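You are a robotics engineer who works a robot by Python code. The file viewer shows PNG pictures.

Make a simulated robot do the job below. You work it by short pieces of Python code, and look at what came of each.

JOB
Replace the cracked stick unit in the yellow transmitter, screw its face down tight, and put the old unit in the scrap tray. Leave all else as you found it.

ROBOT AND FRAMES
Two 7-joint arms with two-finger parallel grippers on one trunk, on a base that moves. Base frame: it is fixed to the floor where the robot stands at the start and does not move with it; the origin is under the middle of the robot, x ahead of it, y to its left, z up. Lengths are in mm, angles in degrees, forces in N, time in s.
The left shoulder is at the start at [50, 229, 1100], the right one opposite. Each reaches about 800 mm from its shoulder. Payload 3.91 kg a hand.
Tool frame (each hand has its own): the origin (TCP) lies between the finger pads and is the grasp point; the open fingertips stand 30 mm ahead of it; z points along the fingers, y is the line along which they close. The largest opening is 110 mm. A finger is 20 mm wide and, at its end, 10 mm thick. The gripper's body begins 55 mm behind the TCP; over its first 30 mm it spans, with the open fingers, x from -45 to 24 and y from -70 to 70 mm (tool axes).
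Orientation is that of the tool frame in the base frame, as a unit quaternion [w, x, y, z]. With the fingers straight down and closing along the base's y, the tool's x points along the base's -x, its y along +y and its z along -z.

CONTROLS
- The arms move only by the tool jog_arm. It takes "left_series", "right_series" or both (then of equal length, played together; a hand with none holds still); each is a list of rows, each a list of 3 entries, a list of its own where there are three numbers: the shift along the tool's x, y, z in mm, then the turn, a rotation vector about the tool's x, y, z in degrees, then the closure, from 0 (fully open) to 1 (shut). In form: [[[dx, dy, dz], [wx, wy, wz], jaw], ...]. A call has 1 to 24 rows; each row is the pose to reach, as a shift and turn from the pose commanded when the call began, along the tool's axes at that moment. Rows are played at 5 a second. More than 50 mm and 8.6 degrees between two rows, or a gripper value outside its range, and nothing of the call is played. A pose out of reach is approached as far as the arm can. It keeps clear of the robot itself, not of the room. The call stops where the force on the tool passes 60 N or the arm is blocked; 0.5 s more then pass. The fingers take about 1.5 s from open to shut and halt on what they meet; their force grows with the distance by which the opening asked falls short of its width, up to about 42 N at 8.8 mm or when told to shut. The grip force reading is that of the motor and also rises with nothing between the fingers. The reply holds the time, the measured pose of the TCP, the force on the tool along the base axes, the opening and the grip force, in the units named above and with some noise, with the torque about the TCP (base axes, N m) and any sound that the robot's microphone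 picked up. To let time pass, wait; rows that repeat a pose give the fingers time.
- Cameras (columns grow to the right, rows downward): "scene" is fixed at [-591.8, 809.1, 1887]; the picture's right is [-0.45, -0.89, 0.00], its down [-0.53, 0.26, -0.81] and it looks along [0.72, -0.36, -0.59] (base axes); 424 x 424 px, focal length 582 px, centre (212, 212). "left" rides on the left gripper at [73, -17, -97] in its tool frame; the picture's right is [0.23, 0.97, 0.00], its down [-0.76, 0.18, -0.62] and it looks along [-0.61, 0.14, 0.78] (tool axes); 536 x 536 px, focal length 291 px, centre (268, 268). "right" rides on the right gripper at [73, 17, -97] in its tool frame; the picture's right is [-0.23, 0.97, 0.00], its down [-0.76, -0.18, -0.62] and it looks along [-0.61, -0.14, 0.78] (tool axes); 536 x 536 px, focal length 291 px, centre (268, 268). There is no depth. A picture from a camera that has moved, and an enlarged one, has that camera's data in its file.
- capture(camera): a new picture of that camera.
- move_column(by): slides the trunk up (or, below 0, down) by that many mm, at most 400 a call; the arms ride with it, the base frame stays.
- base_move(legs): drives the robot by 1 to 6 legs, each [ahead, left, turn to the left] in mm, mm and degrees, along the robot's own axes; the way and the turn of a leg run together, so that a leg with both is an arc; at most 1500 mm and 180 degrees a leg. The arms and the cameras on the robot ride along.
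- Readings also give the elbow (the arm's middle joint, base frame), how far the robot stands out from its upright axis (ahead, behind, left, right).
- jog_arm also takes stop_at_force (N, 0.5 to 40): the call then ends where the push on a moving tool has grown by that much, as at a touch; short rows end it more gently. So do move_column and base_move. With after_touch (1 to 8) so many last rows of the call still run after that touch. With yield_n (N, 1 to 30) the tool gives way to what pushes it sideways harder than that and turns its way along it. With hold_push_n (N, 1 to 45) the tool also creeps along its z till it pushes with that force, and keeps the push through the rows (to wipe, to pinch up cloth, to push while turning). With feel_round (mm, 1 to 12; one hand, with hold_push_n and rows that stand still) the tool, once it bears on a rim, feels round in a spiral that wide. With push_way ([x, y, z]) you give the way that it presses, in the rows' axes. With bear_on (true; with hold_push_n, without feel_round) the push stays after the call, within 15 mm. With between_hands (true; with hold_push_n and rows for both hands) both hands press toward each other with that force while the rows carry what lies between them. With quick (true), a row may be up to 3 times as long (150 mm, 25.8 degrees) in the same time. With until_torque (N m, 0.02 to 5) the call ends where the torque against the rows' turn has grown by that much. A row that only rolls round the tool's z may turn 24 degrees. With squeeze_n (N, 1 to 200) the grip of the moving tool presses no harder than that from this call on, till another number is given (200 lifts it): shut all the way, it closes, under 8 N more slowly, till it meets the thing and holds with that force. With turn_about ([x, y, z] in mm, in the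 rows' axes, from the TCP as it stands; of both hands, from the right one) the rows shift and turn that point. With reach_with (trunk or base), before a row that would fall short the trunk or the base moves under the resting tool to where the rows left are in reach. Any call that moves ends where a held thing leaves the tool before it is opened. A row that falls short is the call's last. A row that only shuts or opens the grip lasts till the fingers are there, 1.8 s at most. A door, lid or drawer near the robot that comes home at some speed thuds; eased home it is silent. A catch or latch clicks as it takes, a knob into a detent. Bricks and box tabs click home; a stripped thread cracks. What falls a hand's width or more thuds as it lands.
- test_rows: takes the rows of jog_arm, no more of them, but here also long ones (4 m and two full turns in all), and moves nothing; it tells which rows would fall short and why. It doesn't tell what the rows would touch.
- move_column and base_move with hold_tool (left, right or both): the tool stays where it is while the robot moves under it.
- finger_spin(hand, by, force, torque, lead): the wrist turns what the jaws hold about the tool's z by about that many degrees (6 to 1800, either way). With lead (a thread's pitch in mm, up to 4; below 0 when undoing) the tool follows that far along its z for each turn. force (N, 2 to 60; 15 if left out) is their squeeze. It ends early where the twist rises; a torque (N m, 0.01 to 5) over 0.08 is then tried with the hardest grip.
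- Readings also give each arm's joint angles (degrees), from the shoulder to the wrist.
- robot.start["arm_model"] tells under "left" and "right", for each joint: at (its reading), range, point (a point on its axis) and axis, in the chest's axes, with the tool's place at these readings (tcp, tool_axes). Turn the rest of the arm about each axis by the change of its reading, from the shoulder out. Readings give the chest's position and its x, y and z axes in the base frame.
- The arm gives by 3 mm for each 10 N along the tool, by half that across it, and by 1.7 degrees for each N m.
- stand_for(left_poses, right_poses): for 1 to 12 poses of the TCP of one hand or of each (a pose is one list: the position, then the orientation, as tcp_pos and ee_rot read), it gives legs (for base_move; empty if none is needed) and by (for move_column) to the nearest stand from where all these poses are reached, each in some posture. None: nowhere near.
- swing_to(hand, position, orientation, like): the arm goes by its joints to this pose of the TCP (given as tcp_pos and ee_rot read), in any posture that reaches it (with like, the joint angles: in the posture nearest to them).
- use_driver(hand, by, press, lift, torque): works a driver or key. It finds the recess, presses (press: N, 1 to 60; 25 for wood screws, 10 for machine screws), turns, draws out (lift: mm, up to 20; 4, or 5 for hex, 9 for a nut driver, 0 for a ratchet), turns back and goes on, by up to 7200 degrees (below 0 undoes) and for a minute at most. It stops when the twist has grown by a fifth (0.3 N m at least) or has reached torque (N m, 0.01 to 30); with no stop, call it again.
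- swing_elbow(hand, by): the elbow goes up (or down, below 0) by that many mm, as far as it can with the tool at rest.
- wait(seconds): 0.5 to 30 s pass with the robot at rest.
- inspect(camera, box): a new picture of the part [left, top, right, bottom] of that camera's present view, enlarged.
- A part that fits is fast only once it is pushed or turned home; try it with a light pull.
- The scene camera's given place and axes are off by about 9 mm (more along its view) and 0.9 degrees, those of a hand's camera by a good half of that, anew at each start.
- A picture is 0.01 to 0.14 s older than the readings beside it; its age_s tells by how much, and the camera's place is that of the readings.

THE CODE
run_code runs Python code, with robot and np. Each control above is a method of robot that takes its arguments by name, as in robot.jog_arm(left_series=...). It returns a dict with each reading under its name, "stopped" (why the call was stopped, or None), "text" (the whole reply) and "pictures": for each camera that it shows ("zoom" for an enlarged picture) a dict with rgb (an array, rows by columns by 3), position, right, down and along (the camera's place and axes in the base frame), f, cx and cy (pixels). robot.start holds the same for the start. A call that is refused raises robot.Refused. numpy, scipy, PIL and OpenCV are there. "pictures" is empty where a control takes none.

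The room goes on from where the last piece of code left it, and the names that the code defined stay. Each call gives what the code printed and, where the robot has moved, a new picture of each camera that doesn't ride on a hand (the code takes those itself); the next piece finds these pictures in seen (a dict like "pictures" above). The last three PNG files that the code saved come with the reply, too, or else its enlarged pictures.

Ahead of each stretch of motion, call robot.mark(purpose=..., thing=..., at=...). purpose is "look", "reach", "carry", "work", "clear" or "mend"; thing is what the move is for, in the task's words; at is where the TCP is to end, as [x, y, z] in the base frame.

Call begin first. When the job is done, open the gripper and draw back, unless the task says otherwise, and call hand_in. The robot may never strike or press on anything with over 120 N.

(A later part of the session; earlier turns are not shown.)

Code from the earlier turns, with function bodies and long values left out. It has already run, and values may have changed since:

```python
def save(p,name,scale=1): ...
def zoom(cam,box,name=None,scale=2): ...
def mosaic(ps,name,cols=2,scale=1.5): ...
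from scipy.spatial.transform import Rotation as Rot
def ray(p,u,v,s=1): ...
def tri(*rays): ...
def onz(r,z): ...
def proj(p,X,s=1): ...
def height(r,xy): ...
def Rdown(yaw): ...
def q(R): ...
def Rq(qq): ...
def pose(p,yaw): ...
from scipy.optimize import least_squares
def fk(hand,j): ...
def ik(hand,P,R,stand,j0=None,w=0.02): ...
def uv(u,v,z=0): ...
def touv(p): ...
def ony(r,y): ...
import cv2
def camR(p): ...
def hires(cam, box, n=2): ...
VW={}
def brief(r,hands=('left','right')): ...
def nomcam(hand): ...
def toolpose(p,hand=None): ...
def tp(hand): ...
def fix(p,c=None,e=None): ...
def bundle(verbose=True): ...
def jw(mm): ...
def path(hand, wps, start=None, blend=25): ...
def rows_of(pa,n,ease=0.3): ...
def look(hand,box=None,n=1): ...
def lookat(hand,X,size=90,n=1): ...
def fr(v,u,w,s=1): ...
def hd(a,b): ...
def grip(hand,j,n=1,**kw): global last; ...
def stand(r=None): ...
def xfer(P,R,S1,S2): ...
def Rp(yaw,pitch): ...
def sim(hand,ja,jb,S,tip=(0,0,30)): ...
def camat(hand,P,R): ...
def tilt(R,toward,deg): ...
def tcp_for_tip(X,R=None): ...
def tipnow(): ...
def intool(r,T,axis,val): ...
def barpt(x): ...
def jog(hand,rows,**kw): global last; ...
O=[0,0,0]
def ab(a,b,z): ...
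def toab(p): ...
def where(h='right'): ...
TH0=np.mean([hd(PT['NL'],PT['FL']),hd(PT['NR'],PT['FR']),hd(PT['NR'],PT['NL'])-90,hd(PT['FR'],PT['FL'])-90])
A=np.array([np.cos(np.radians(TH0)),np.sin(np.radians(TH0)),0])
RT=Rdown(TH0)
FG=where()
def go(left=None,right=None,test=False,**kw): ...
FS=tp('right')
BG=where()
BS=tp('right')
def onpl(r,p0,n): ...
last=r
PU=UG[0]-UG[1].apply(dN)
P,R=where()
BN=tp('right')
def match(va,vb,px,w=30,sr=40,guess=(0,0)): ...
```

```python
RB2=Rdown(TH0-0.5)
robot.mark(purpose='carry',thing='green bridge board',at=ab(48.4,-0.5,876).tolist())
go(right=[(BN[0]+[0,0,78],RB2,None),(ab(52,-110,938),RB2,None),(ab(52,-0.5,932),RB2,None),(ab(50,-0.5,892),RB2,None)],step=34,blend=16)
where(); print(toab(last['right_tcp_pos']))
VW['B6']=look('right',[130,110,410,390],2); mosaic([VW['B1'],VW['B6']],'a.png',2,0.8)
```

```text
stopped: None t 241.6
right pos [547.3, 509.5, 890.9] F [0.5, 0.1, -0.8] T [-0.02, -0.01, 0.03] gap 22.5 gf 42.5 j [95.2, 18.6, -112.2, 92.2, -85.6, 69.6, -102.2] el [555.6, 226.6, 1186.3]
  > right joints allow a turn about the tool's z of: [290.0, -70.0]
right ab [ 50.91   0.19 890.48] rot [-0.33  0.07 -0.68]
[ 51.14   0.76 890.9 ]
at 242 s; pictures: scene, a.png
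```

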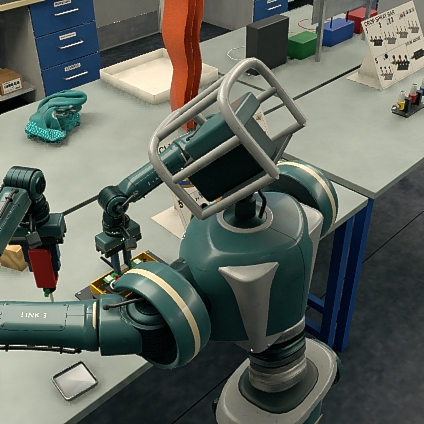

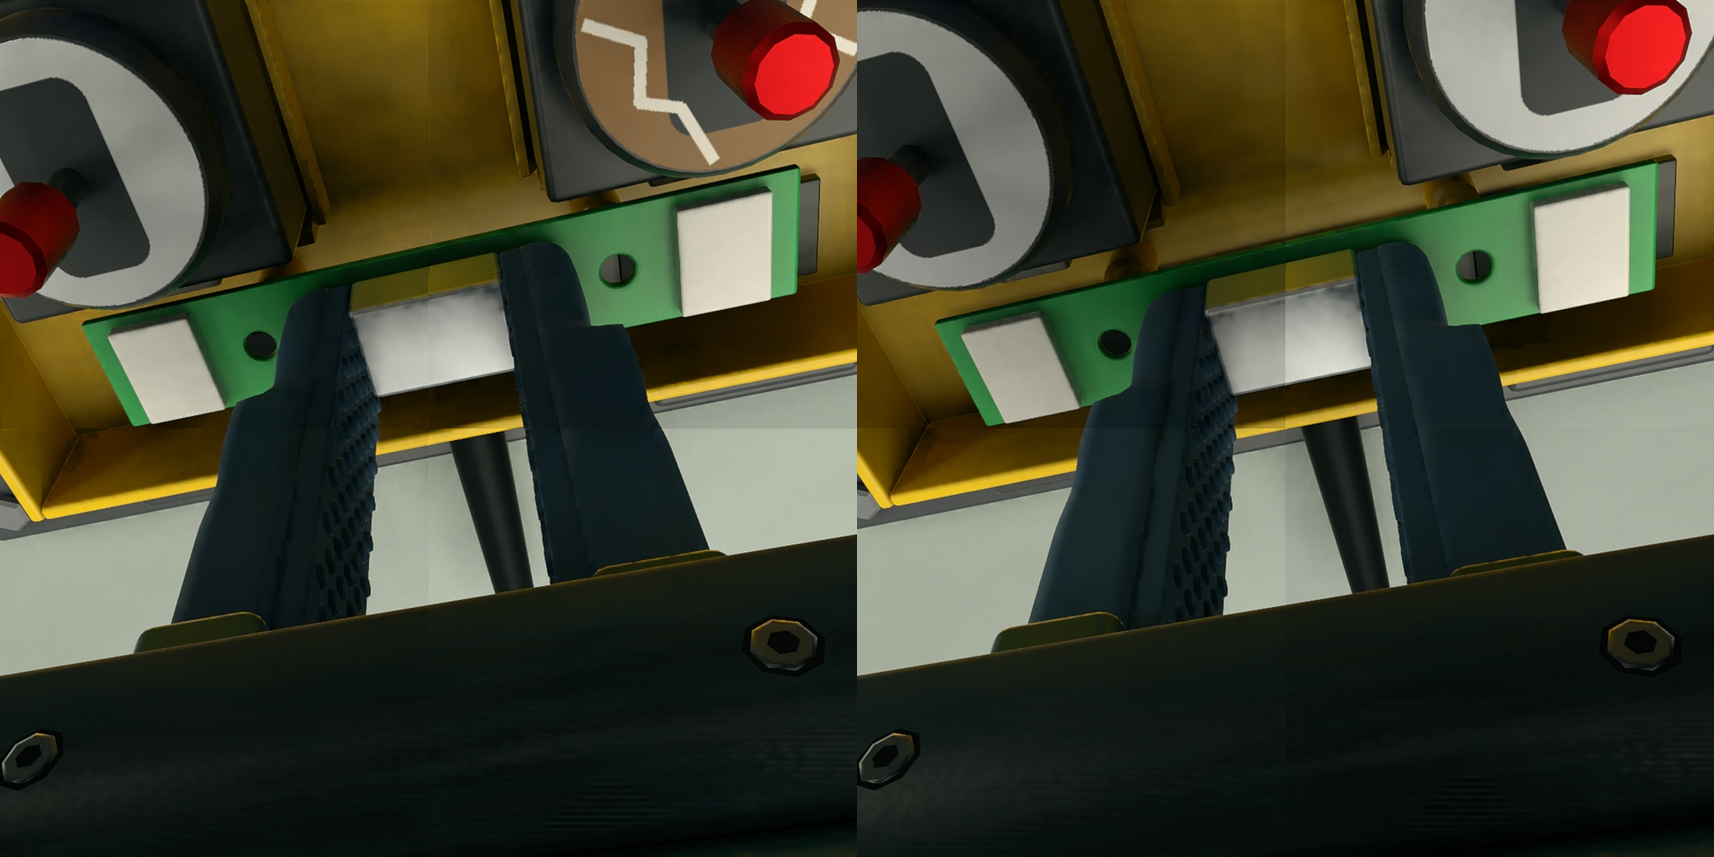

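```python
def relpose(ref,cur,feats,w=22,sr=22):
    # pose of the tool now, in the frame of the reference picture's reading
    X=[];uvs=[]
    for px,z in feats:
        x=onz(fr(ref,*px),z); g=proj(fix(VW[cur]),x)-px
        try: m,v=match(ref,cur,px,w,sr,tuple(np.round(g).astype(int)))
        except Exception as ex: continue
        if v>0.7: X.append(x);uvs.append(m)
    P,R=toolpose(VW[cur]); hand=VW[cur]['hand']
    def cam(d):
        c=camat(hand,P+d[:3],Rot.from_rotvec(np.radians(d[3:]))*R); c.update({k:VW[cur][k] for k in ('f','cx','cy')}); return fix(c)
    f=lambda d:np.r_[np.concatenate([proj(cam(d),x)-m for x,m in zip(X,uvs)])/0.7,d/[1.5,1.5,1.5,.2,.2,.3]]
    s=least_squares(f,np.zeros(6),loss='soft_l1'); print('n',len(X),'corr',s.x,'res',abs(s.fun[:-6]).max()*0.7)
    return P+s.x[:3],Rot.from_rotvec(np.radians(s.x[3:]))*R
save(VW['B0'],'a.png')
FB=[((352,378),857),((706,297),857),((668,258),840),((100,464),833),((1063,257),833),((24,712),857),((570,615),855),((392,322),840)]
Pv,Rv=relpose('B0','B6',FB); print(toab(Pv),np.degrees((Rv*RT.inv()).as_rotvec()),'ref',toab(BG[0]))
tgt=BG[0]+A*0.8+[0,0,6.5]
P,R=tp('right')
go(right=[(P+(tgt-Pv),Rdown(TH0-0.62),None)],step=3,stop_at_force=4)
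where(); VW['B7']=look('right',[130,110,410,390],2)
Pv,Rv=relpose('B0','B7',FB); print(toab(Pv),np.degrees((Rv*RT.inv()).as_rotvec()))
mosaic([VW['B0'],VW['B7']],'a.png',2,0.8)
```

```text
n 2 corr [ 0.06 -0.47  2.22 -0.04 -0.01  0.27] res 0.17123183609271564
[ 50.83  -0.27 892.7 ] [-0.37  0.06 -0.41] ref [ 47.73  -0.95 877.1 ]
stopped: None t 243.0
right pos [545.0, 508.6, 882.9] F [0.8, -0.1, 0.6] T [0.01, -0.02, 0.03] gap 22.5 gf 41.8 j [94.2, 18.6, -112.7, 92.3, -86.8, 68.4, -101.5] el [552.3, 227.8, 1181.9]
  > right joints allow a turn about the tool's z of: [280.0, -70.0]
right ab [ 48.24   1.46 882.74] rot [ 0.11 -0.1  -0.5 ]
n 5 corr [ 1.   -1.1   0.81 -0.04 -0.09 -0.09] res 0.8430701780443998
[ 48.85   0.1  883.55] [ 0.07 -0.19 -0.59]
at 243 s; pictures: scene, a.png
```

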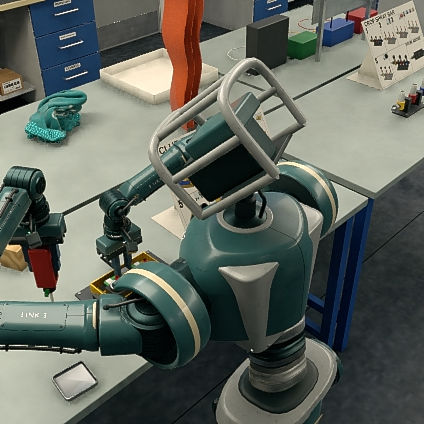

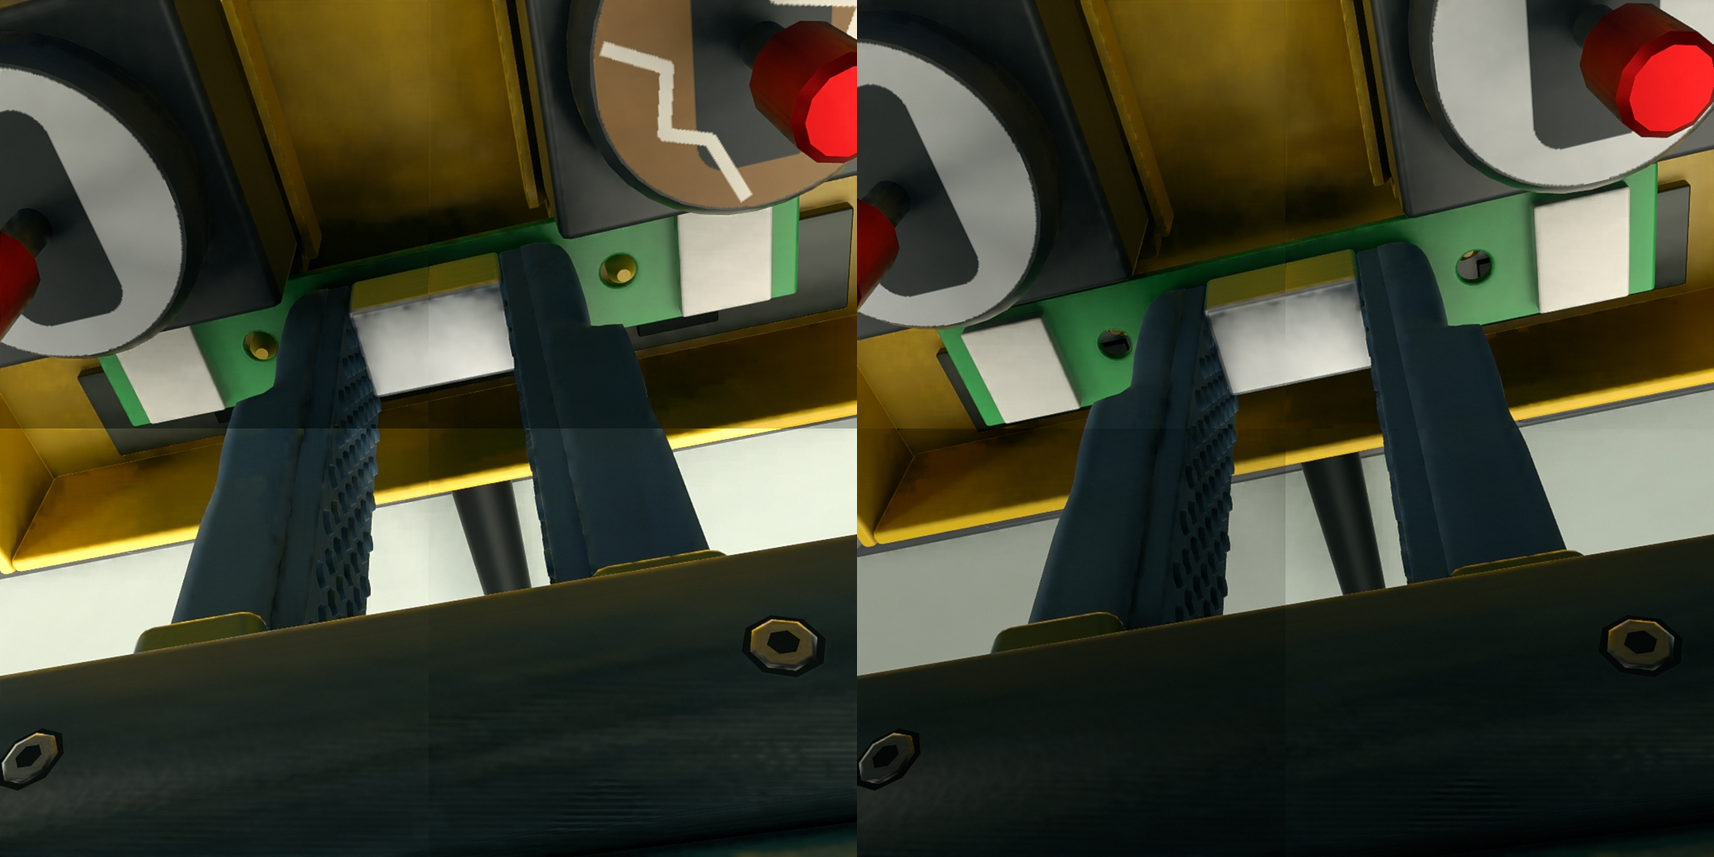

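```python
jog('right',[([0.3,-1.1,z],O,1.0) for z in (1,2,3,4,5,6,7,8,9,10)],stop_at_force=7)
where(); VW['B8']=look('right',[130,110,410,390],2)
Pv,Rv=relpose('B0','B8',FB); print(toab(Pv),np.degrees((Rv*RT.inv()).as_rotvec()))
mosaic([VW['B0'],VW['B8']],'a.png',2,0.8)
```

```text
stopped: None t 245.2
right pos [545.8, 506.0, 875.2] F [0.8, 1.3, 2.3] T [0.09, 0.03, -0.01] gap 22.5 gf 42.2 j [94.4, 18.3, -114.3, 92.3, -86.7, 66.7, -101.4] el [556.6, 229.5, 1183.7]
  > right joints allow a turn about the tool's z of: [270.0, -70.0]
right ab [ 49.68  -0.65 873.62] rot [ 0.24 -0.22 -0.63]
n 8 corr [-1.17 -0.8   2.6   0.16 -0.05  0.19] res 4.909166736930331
[ 48.31  -1.04 876.22] [ 0.4  -0.27 -0.43]
at 245 s; pictures: scene, a.png
```

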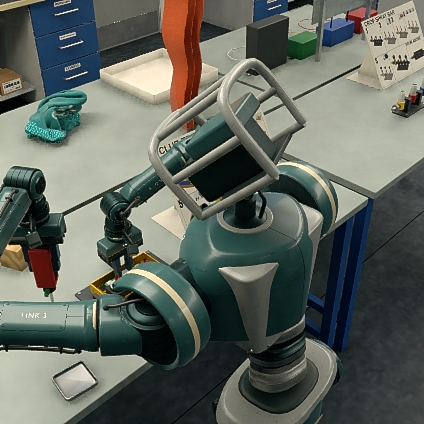

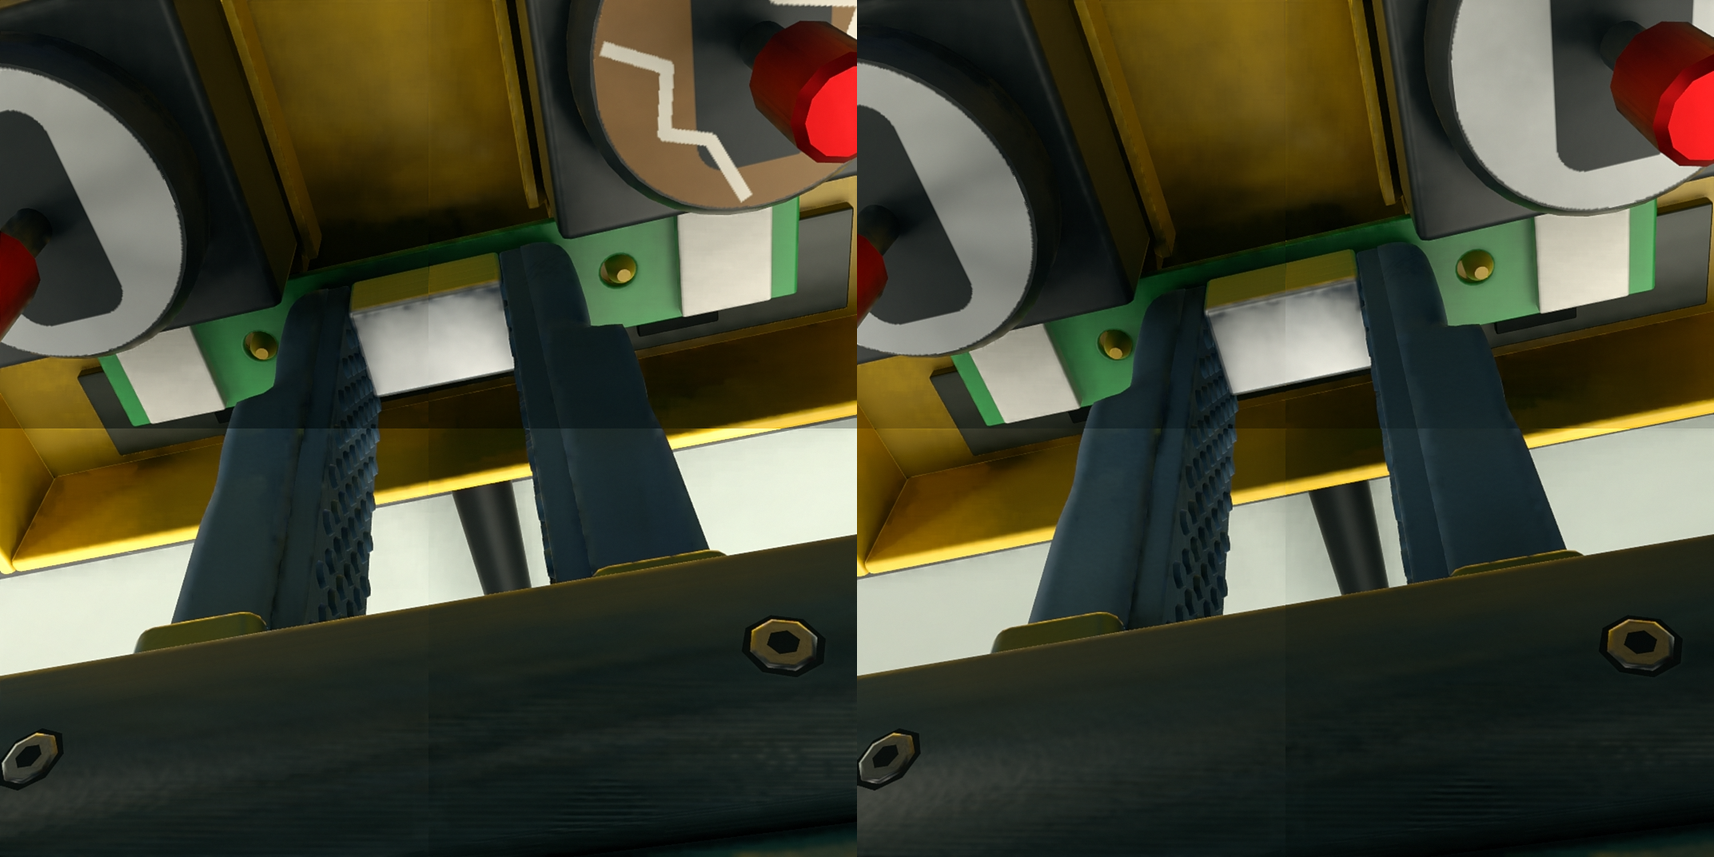

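```python
robot.mark(purpose='work',thing='green bridge board',at=ab(48.4,-0.5,876).tolist())
jog('right',[([0,0,z],O,1.0) for z in (1.5,3,4,4)])
VW['B9']=look('right',[130,110,410,390],2)
Pv,Rv=relpose('B0','B9',FB); print(toab(Pv))
robot.mark(purpose='clear',thing='green bridge board',at=ab(47,0,937).tolist())
jog('right',[([0,0,-5],O,1.0),([0,0,-5],O,jw(31))])
go(right=[(ab(48,-0.3,937),RT,None)],step=22)
where()
VW['R20']=look('right',[60,0,460,400],3); mosaic([VW['R16'],VW['R20']],'a.png',2,0.6)
```

```text
stopped: None t 246.1
right pos [545.8, 506.1, 875.2] F [0.3, -3.0, 13.1] T [-0.02, 0.1, 0.01] gap 22.5 gf 41.6 j [94.3, 18.1, -114.2, 92.0, -86.7, 66.8, -101.6] el [551.7, 229.8, 1178.1]
  > right joints allow a turn about the tool's z of: [270.0, -70.0]
n 8 corr [-1.19 -0.84  2.7   0.18 -0.07  0.2 ] res 4.821742832490997
[ 48.29  -1.01 876.2 ]
stopped: None t 246.8
right pos [545.4, 507.6, 874.4] F [-0.2, 1.4, 2.5] T [0.0, 0.0, 0.03] gap 30.6 gf 0.0 j [94.3, 18.1, -114.2, 92.2, -86.7, 66.8, -101.3] el [557.5, 232.6, 1178.7]
  > right joints allow a turn about the tool's z of: [280.0, -70.0]
stopped: None t 248.1
right pos [544.7, 505.6, 936.9] F [-0.7, 0.4, 0.0] T [-0.04, -0.02, -0.01] gap 30.7 gf 0.1 j [100.2, 20.3, -110.0, 95.1, -81.8, 72.8, -102.5] el [553.5, 217.5, 1210.7]
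  > right joints allow a turn about the tool's z of: [290.0, -70.0]
right ab [ 47.67  -1.43 937.97] rot [ 0.02 -0.28 -0.01]
at 248 s; pictures: scene, a.png
```

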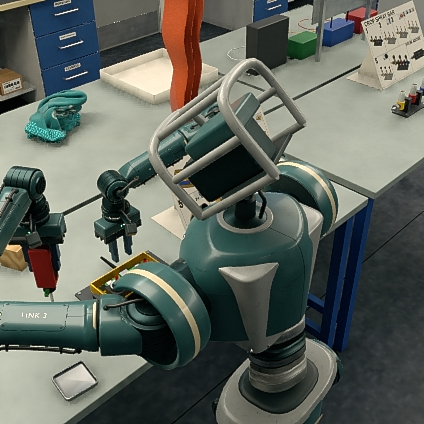

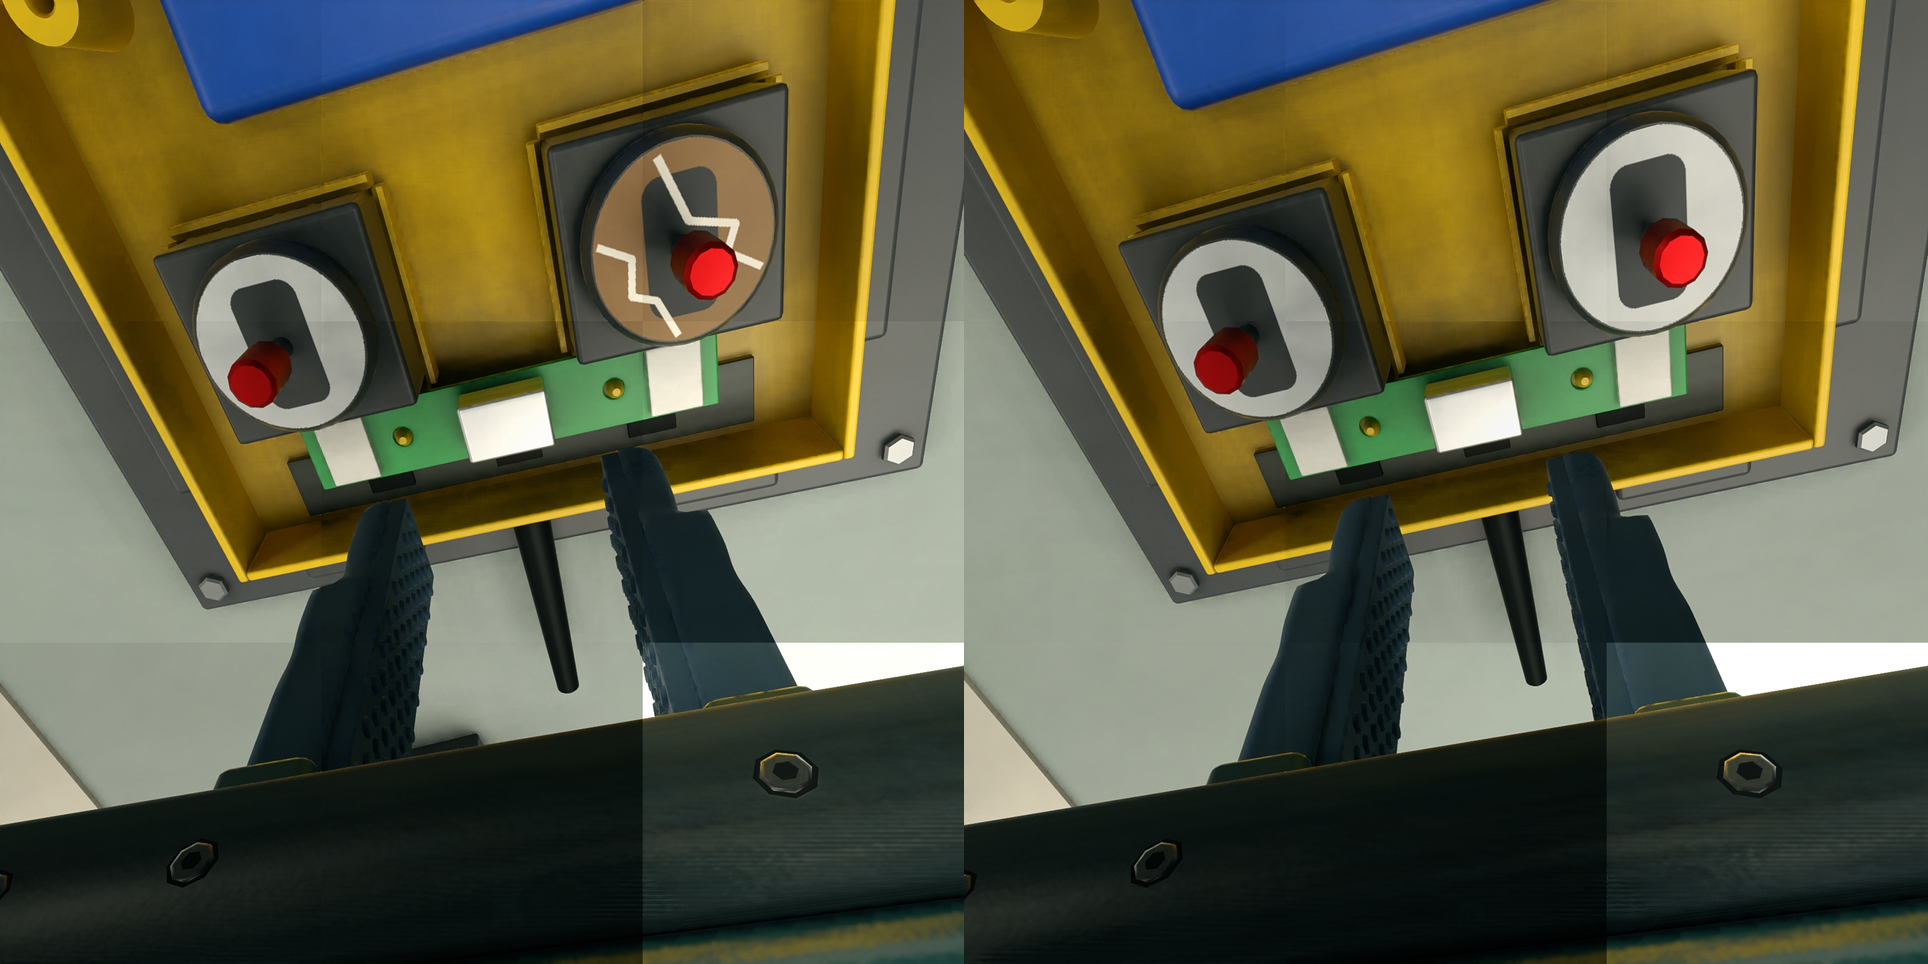

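```python
robot.mark(purpose='reach',thing='face of the transmitter',at=FS[0].tolist())
go(right=[(uv(575,100,935),FS[1],None),(uv(500,-15,900),FS[1],jw(34)),(FS[0]+[0,0,27],FS[1],jw(34))],blend=20)
print(tp('right')[0]-FS[0])
VW['F5']=look('right',[0,0,536,536],2); save(VW['F5'],'a.png')
```

```text
stopped: None t 251.6
right pos [461.0, 120.4, 882.6] F [0.3, -0.7, 0.3] T [0.0, 0.0, 0.02] gap 33.5 gf 0.1 j [102.1, 107.5, -124.5, 140.9, -110.0, 79.2, -138.5] el [301.1, -122.7, 1141.5]
  > right joints allow a turn about the tool's z of: [320.0, -30.0]
[ 1.27  1.61 25.4 ]
at 252 s; pictures: scene, a.png
```

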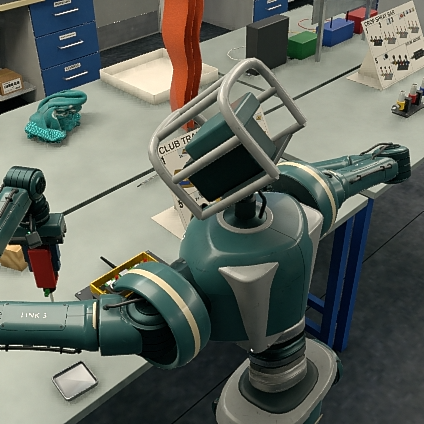

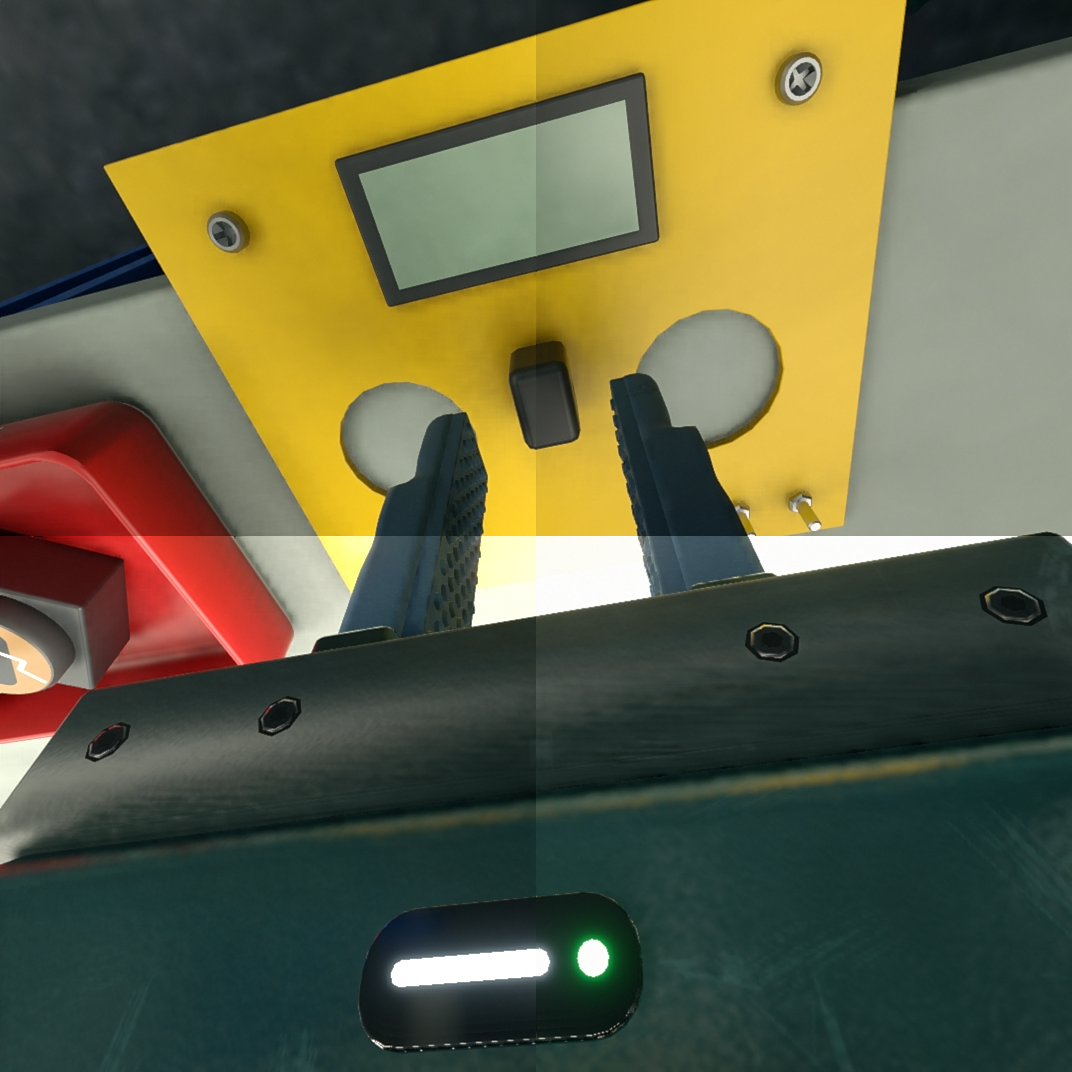

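```python
FF=[((642,111),827),((327,197),827),((656,262),827),((378,328),827),((27,187),823.4),((855,85),827.5),((174,265),827.5)]
Pv,Rv=relpose('F3','F5',FF,w=9,sr=14); print(Pv-FS[0],np.degrees((Rv*FS[1].inv()).as_rotvec()))
P,R=tp('right')
go(right=[(P+FS[0]-Pv,FS[1]*Rv.inv()*R,jw(26))],step=10)
grip('right',1.0,2)
FN=tp('right')
VW['F6']=look('right',[0,0,536,536],2); save(VW['F6'],'a.png')
Pv,Rv=relpose('F3','F6',FF,w=9,sr=14); print(FS[1].inv().apply(Pv-FS[0]),np.degrees((Rv*FS[1].inv()).as_rotvec()))
```

```text
n 7 corr [ 0.23 -1.64  0.55 -0.07 -0.02 -0.02] res 0.32073230465675806
[ 1.5  -0.03 25.95] [-0.18  0.59 -0.02]
stopped: None t 252.8
right pos [460.6, 119.8, 859.2] F [-0.6, 0.4, 0.4] T [-0.02, 0.01, -0.01] gap 25.6 gf 0.1 j [93.9, 104.6, -124.2, 139.1, -114.6, 71.4, -136.1] el [314.4, -120.9, 1152.0]
  > right joints allow a turn about the tool's z of: [310.0, -30.0]
stopped: None t 253.8
right pos [460.6, 119.9, 859.4] F [-0.1, -0.4, -0.9] T [0.02, 0.0, -0.02] gap 14.9 gf 41.9 j [93.9, 104.6, -124.2, 139.1, -114.5, 71.4, -136.1] el [314.4, -120.9, 1152.0]
  > left_mean force: [0.06, 0.01, -3.19]
  > right_mean force: [0.05, 0.18, 0.26]
  > right joints allow a turn about the tool's z of: [310.0, -30.0]
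n 7 corr [ 0.27  0.4  -0.66 -0.07 -0.05 -0.07] res 0.5485544281270336
[-0.25 -0.21 -0.59] [ 0.1  -0.07 -0.07]
at 254 s; pictures: scene, a.png
```

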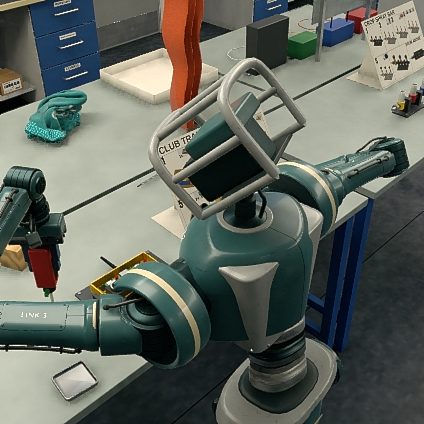

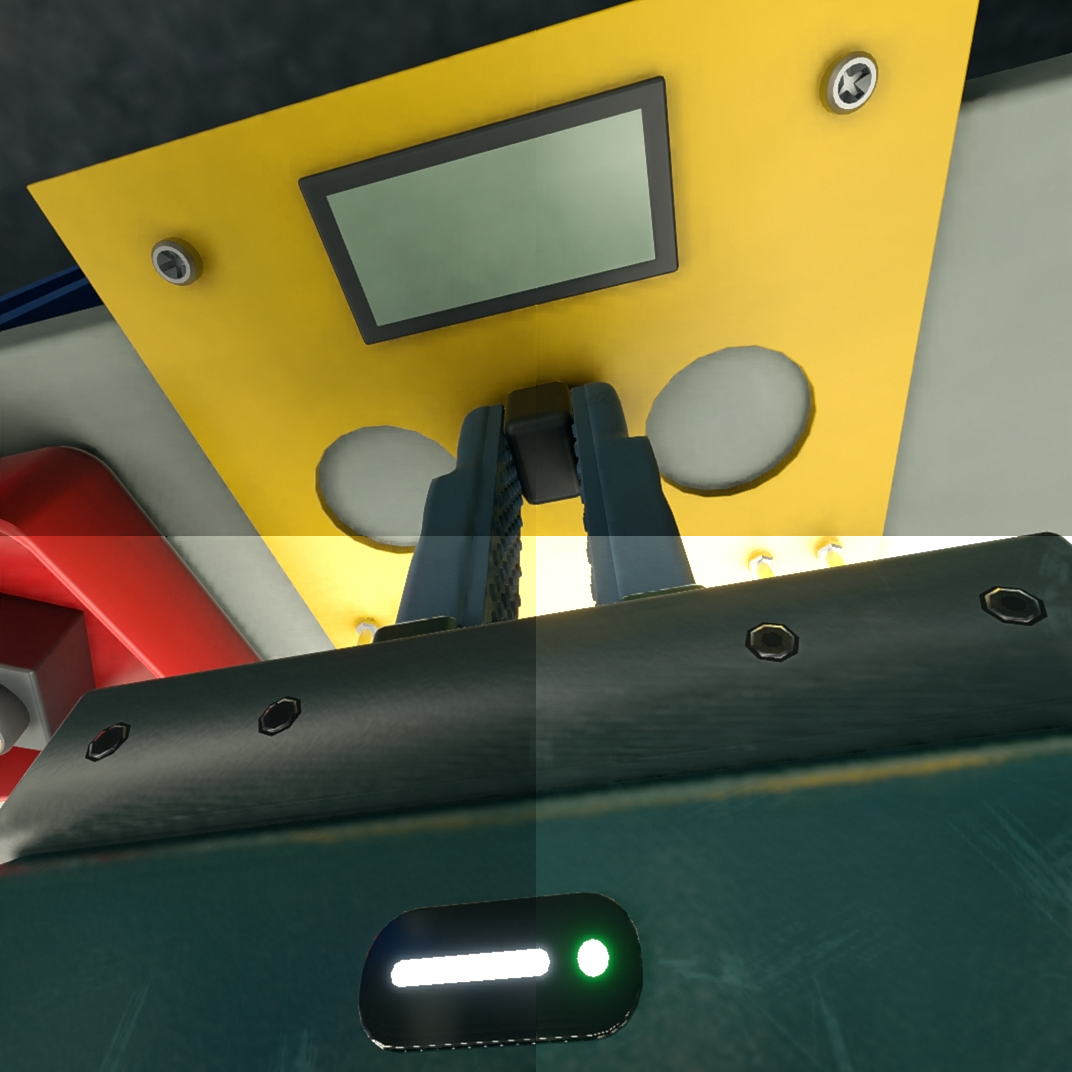

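```python
dF=FS[1].inv().apply(Pv-FS[0]); dRF=FS[1].inv()*Rv
FT=FG[0]+FG[1].apply(dF); RFT=FG[1]*dRF; print(toab(FT))
robot.mark(purpose='carry',thing='face of the transmitter',at=FT.tolist())
go(right=[(FN[0]+[0,0,22],None,None),(uv(525,5,915),RFT,None),(uv(590,125,953),RFT,None),(FT+[0,0,58],RFT,None),(FT+[0,0,18],RFT,None)],step=32,blend=14)
where()
VW['F7']=look('right',[0,0,536,536],2); save(VW['F7'],'a.png')
save(look('left',[0,90,210,300],2),'c.png')
```

```text
[ -0.01  -0.01 895.18]
stopped: None t 258.6
right pos [497.4, 492.4, 911.5] F [0.1, -0.1, -1.3] T [0.0, -0.03, 0.02] gap 14.9 gf 42.0 j [94.2, 22.3, -106.7, 104.9, -90.2, 74.4, -92.8] el [556.9, 208.8, 1181.3]
  > right joints allow a turn about the tool's z of: [260.0, -70.0]
right ab [ -1.8   -0.37 912.11] rot [-0.03 -0.01  0.45]
at 259 s; pictures: scene, a.png, c.png
```

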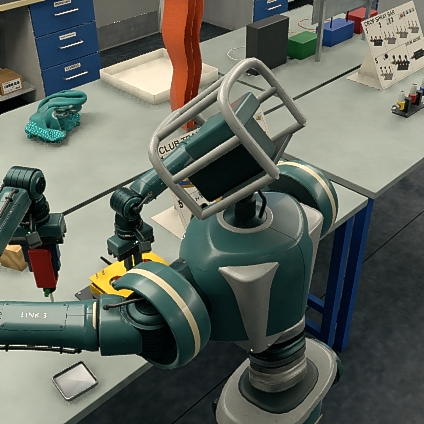

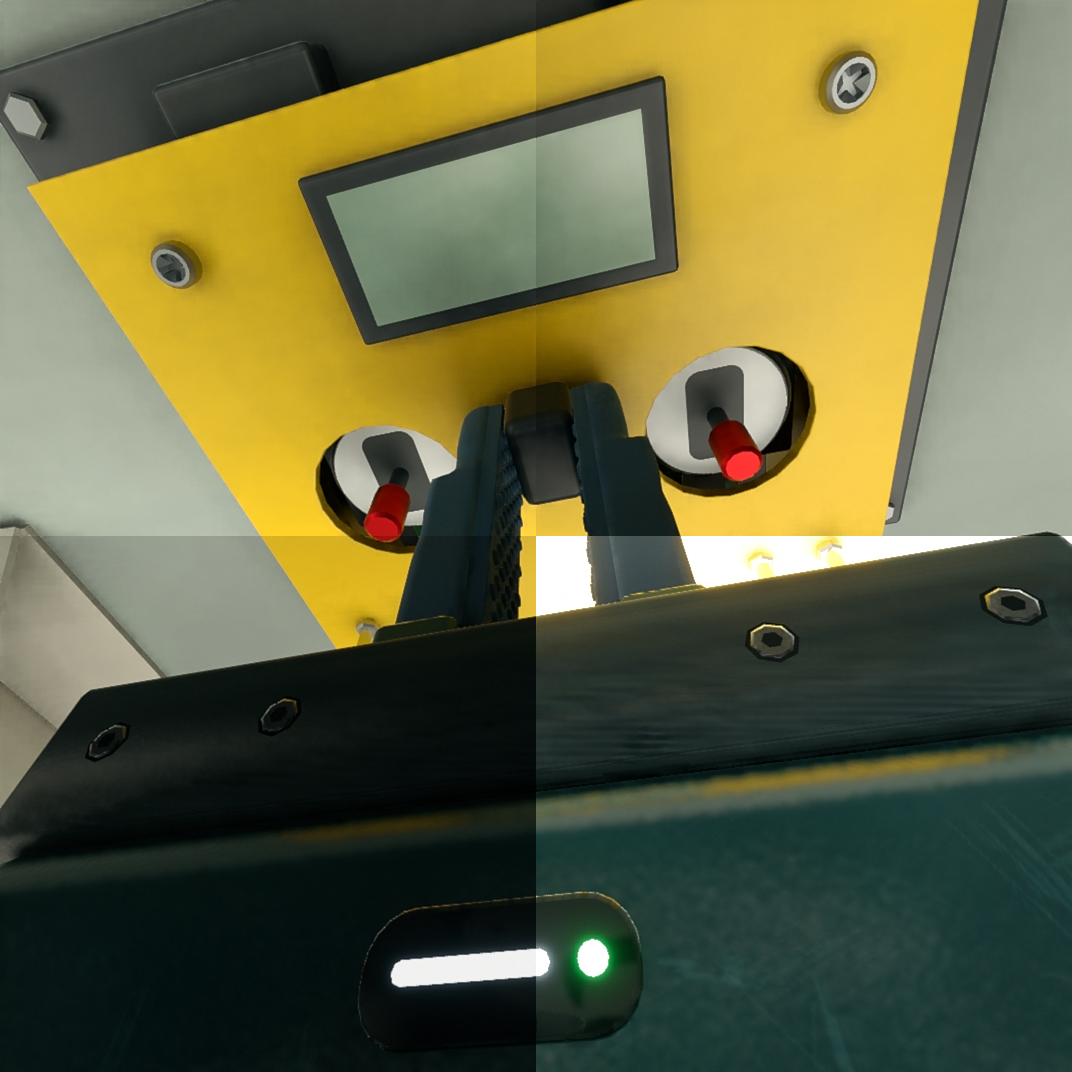

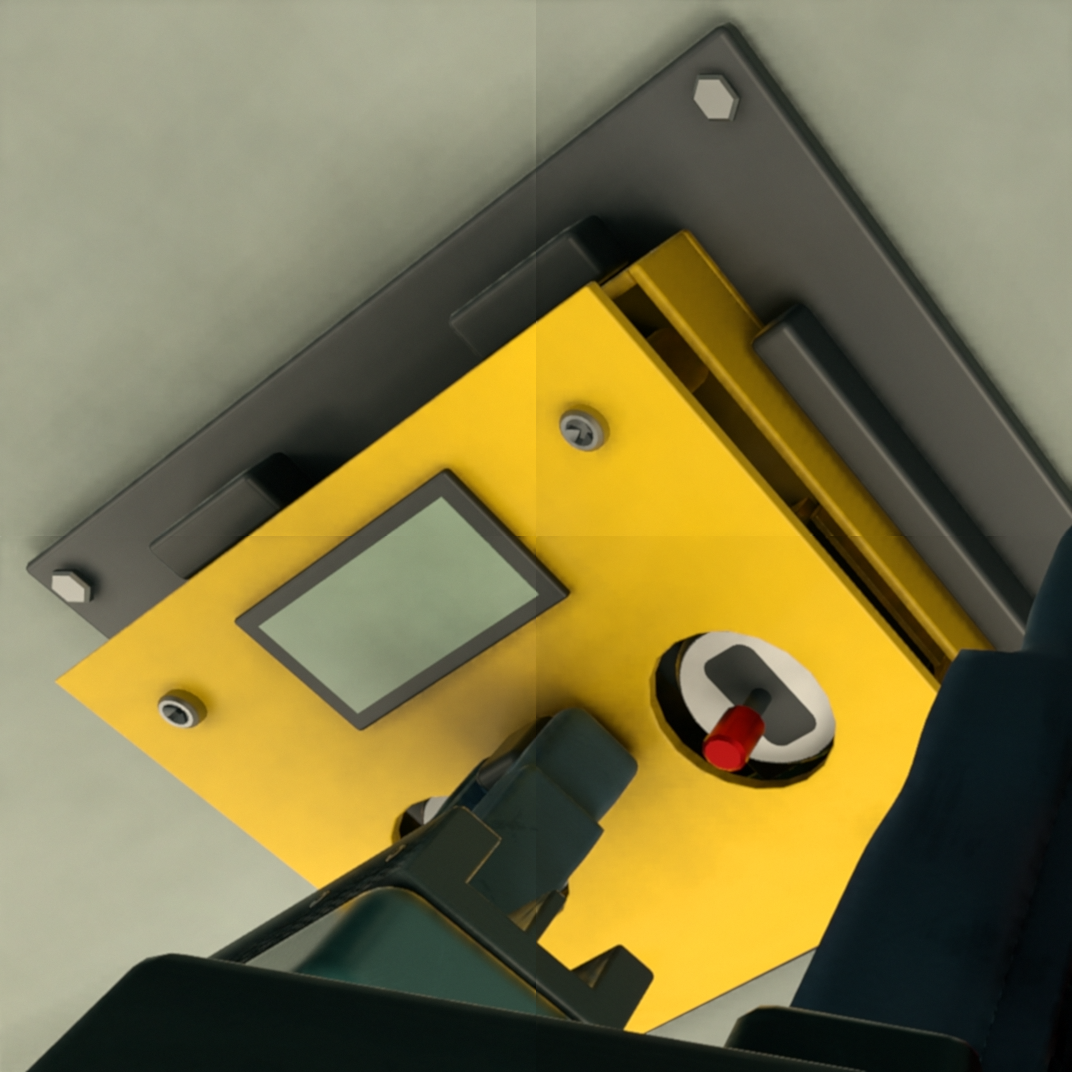

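```python
FJ=[((113,86),844),((277,36),844),((371,570),892),((353,469),866.6),((402,464),866.6),((767,498),892),((905,540),830.3)]
Pv,Rv=relpose('F0','F1',FJ,w=11,sr=12); print('F1',toab(Pv),np.degrees((Rv*RT.inv()).as_rotvec()))
Pv,Rv=relpose('F0','F7',FJ[:5],w=11,sr=12); print(toab(Pv),np.degrees((Rv*RT.inv()).as_rotvec()))
Pv,Rv=relpose('F0','F7',FJ[:6],w=11,sr=12); print(toab(Pv),np.degrees((Rv*RT.inv()).as_rotvec()),'target',toab(FT),np.degrees((RFT*RT.inv()).as_rotvec()))
VW['F8']=look('right',[145,100,425,380],2); save(VW['F8'],'a.png')
```

```text
n 6 corr [ 1.37 -1.24  0.15 -0.03 -0.07 -0.08] res 0.46735184572855815
F1 [ -0.4    0.02 907.92] [-0.14 -0.06  0.5 ]
n 5 corr [ 0.3   1.6   0.39 -0.11  0.06  0.29] res 1.606022516412736
[ -1.02   1.05 912.5 ] [-0.14  0.05  0.74]
n 6 corr [ 0.31  1.65 -0.37 -0.37  0.    0.32] res 1.7104060640618854
[ -0.99   1.1  911.74] [-0.4  -0.01  0.76] target [ -0.01  -0.01 895.18] [-0.05 -0.08  0.41]
at 259 s; pictures: a.png
```

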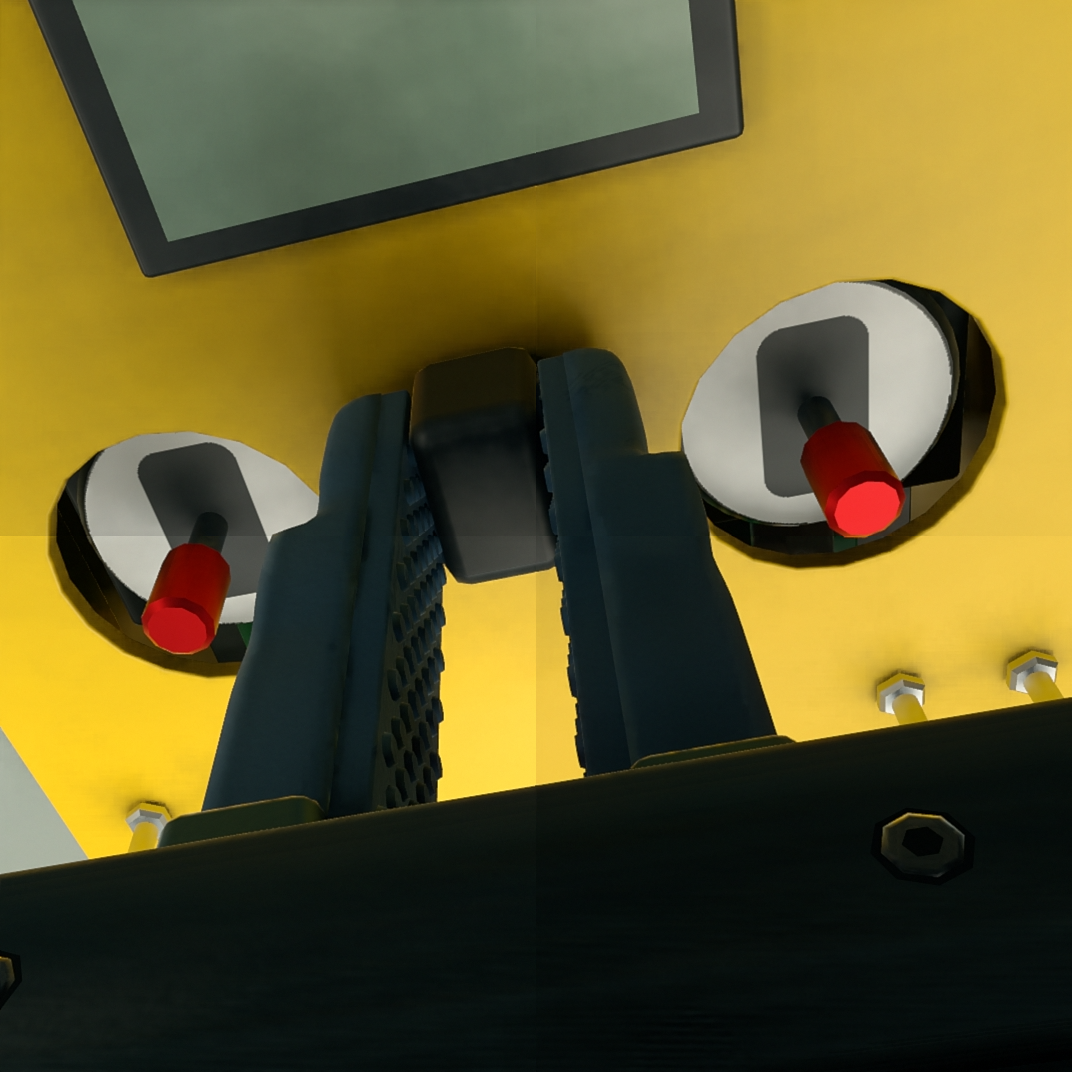

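```python
def setpose(v,P,R):
    c=camat(VW[v]['hand'],P,R); VW[v].update({k:c[k] for k in ('position','right','down','along')})
P1v,R1v=relpose('F0','F1',FJ,w=11,sr=12); setpose('F1',P1v,R1v)
FJ1=[((145,87),844),((300,38),844),((382,534),892),((364,443),866.6),((408,438),866.6),((16,113),830.3),((904,523),826.5),((12,524),823)]
jog('right',[([-1.0*k,-1.05*k,z],[0,0,0.28*k],1.0) for k,z in ((0.5,2),(1,4),(1,6))])
def fcheck(n):
    VW[n]=look('right',[0,0,536,536],2)
    Pv,Rv=relpose('F1',n,FJ1,w=11,sr=12); print('F1ref',toab(Pv),np.degrees((Rv*RT.inv()).as_rotvec()))
    P2,R2=relpose('F0',n,FJ[:5]+FJ[6:],w=11,sr=12); print('F0ref',toab(P2),np.degrees((R2*RT.inv()).as_rotvec()))
    save(VW[n],'a.png'); return Pv,Rv
Pv,Rv=fcheck('F9')
```

```text
n 6 corr [ 1.37 -1.24  0.15 -0.03 -0.07 -0.08] res 0.46735184572855815
stopped: None t 259.6
right pos [498.4, 490.9, 905.4] F [0.1, 1.0, -2.1] T [0.0, 0.01, 0.03] gap 14.9 gf 41.8 j [93.7, 21.9, -107.3, 104.5, -91.1, 74.1, -92.6] el [556.6, 209.7, 1181.0]
  > right joints allow a turn about the tool's z of: [260.0, -80.0]
n 8 corr [ 0.43  0.72  1.16 -0.21  0.4  -0.09] res 2.3220002917050238
F1ref [  0.93   0.13 905.77] [-0.53 -0.02  0.29]
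n 6 corr [ 0.32  0.96  0.57 -0.57  0.09 -0.2 ] res 2.80826068377894
F0ref [  0.9    0.39 905.18] [-0.89 -0.33  0.18]
at 260 s; pictures: scene, a.png
```

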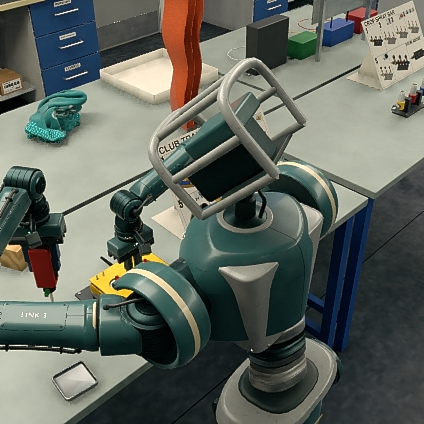

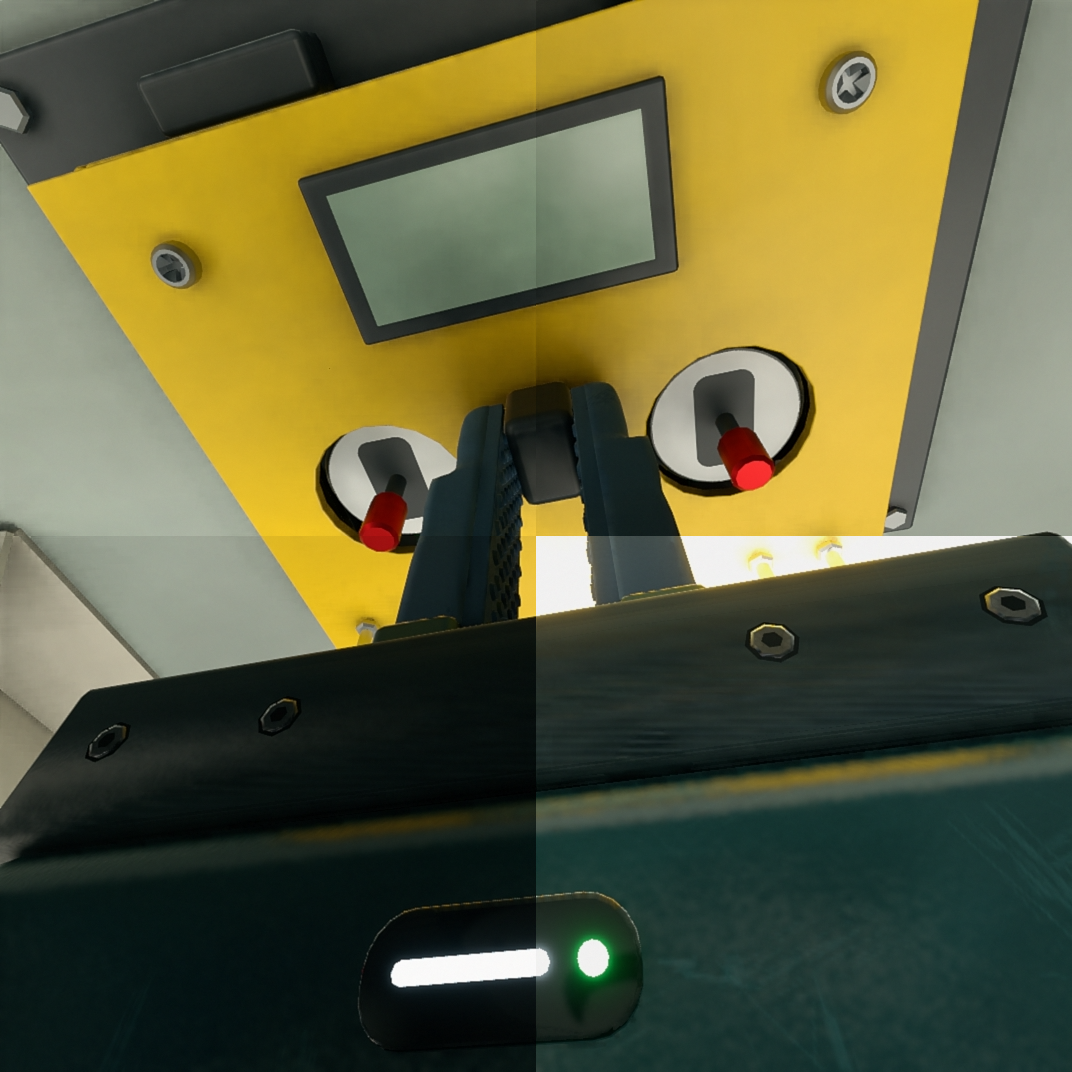

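```python
VW['L21']=look('left',[0,90,210,300],2)
for px in ((714,98),(66,586),(686,232),(755,345),(748,305)): print(px,*match('L14','L21',px,12,8))
m0,_=match('L14','L21',(714,98),25,8); m1,_=match('L14','L21',(686,232),14,8)
print('case shift',toab(onz(fr('L14',*(m1-(m0-[714,98]))),828))-toab(onz(fr('L14',686,232),828)))
for F_ in (FJ[2:5],FJ[2:6]):
    P2,R2=relpose('F0','F9',F_,w=11,sr=12); print('units',toab(P2+R2.apply([0,0,35])),np.degrees((R2*RT.inv()).as_rotvec()))
P2,R2=relpose('F1','F9',FJ1[:2]+FJ1[5:],w=11,sr=12); print('jig',toab(P2+R2.apply([0,0,35])),np.degrees((R2*RT.inv()).as_rotvec()))
print('target',toab(FT+RFT.apply([0,0,35])),np.degrees((RFT*RT.inv()).as_rotvec()))
mosaic([look('right',[150,195,250,295]),look('right',[315,160,415,260]),look('left',[105,120,165,180]),look('right',[0,50,80,130])],'a.png')
```

```text
(714, 98) [711.17  92.29] 0.9691259264945984
(66, 586) [ 65.53 586.03] 0.5187708139419556
(686, 232) [686.66 234.14] 0.9873340725898743
(755, 345) [755.6  344.88] 0.9828494191169739
(748, 305) [750.06 308.87] 0.99125075340271
case shift [ 0.32 -0.44  0.  ]
n 3 corr [ 0.01  0.77  0.9  -0.08  0.03  0.1 ] res 0.6531070685703071
units [  0.69  -0.   870.52] [-0.4  -0.39  0.47]
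n 4 corr [-0.2   0.51  0.42 -0.13 -0.01  0.7 ] res 0.761894715074618
units [  0.42  -0.21 870.04] [-0.45 -0.43  1.08]
n 5 corr [ 0.19  0.    1.08 -0.03  0.16 -0.04] res 2.8150995172417197
jig [  0.56  -0.72 870.69] [-0.35 -0.26  0.33]
target [  0.03  -0.06 860.18] [-0.05 -0.08  0.41]
at 260 s; pictures: a.png
```

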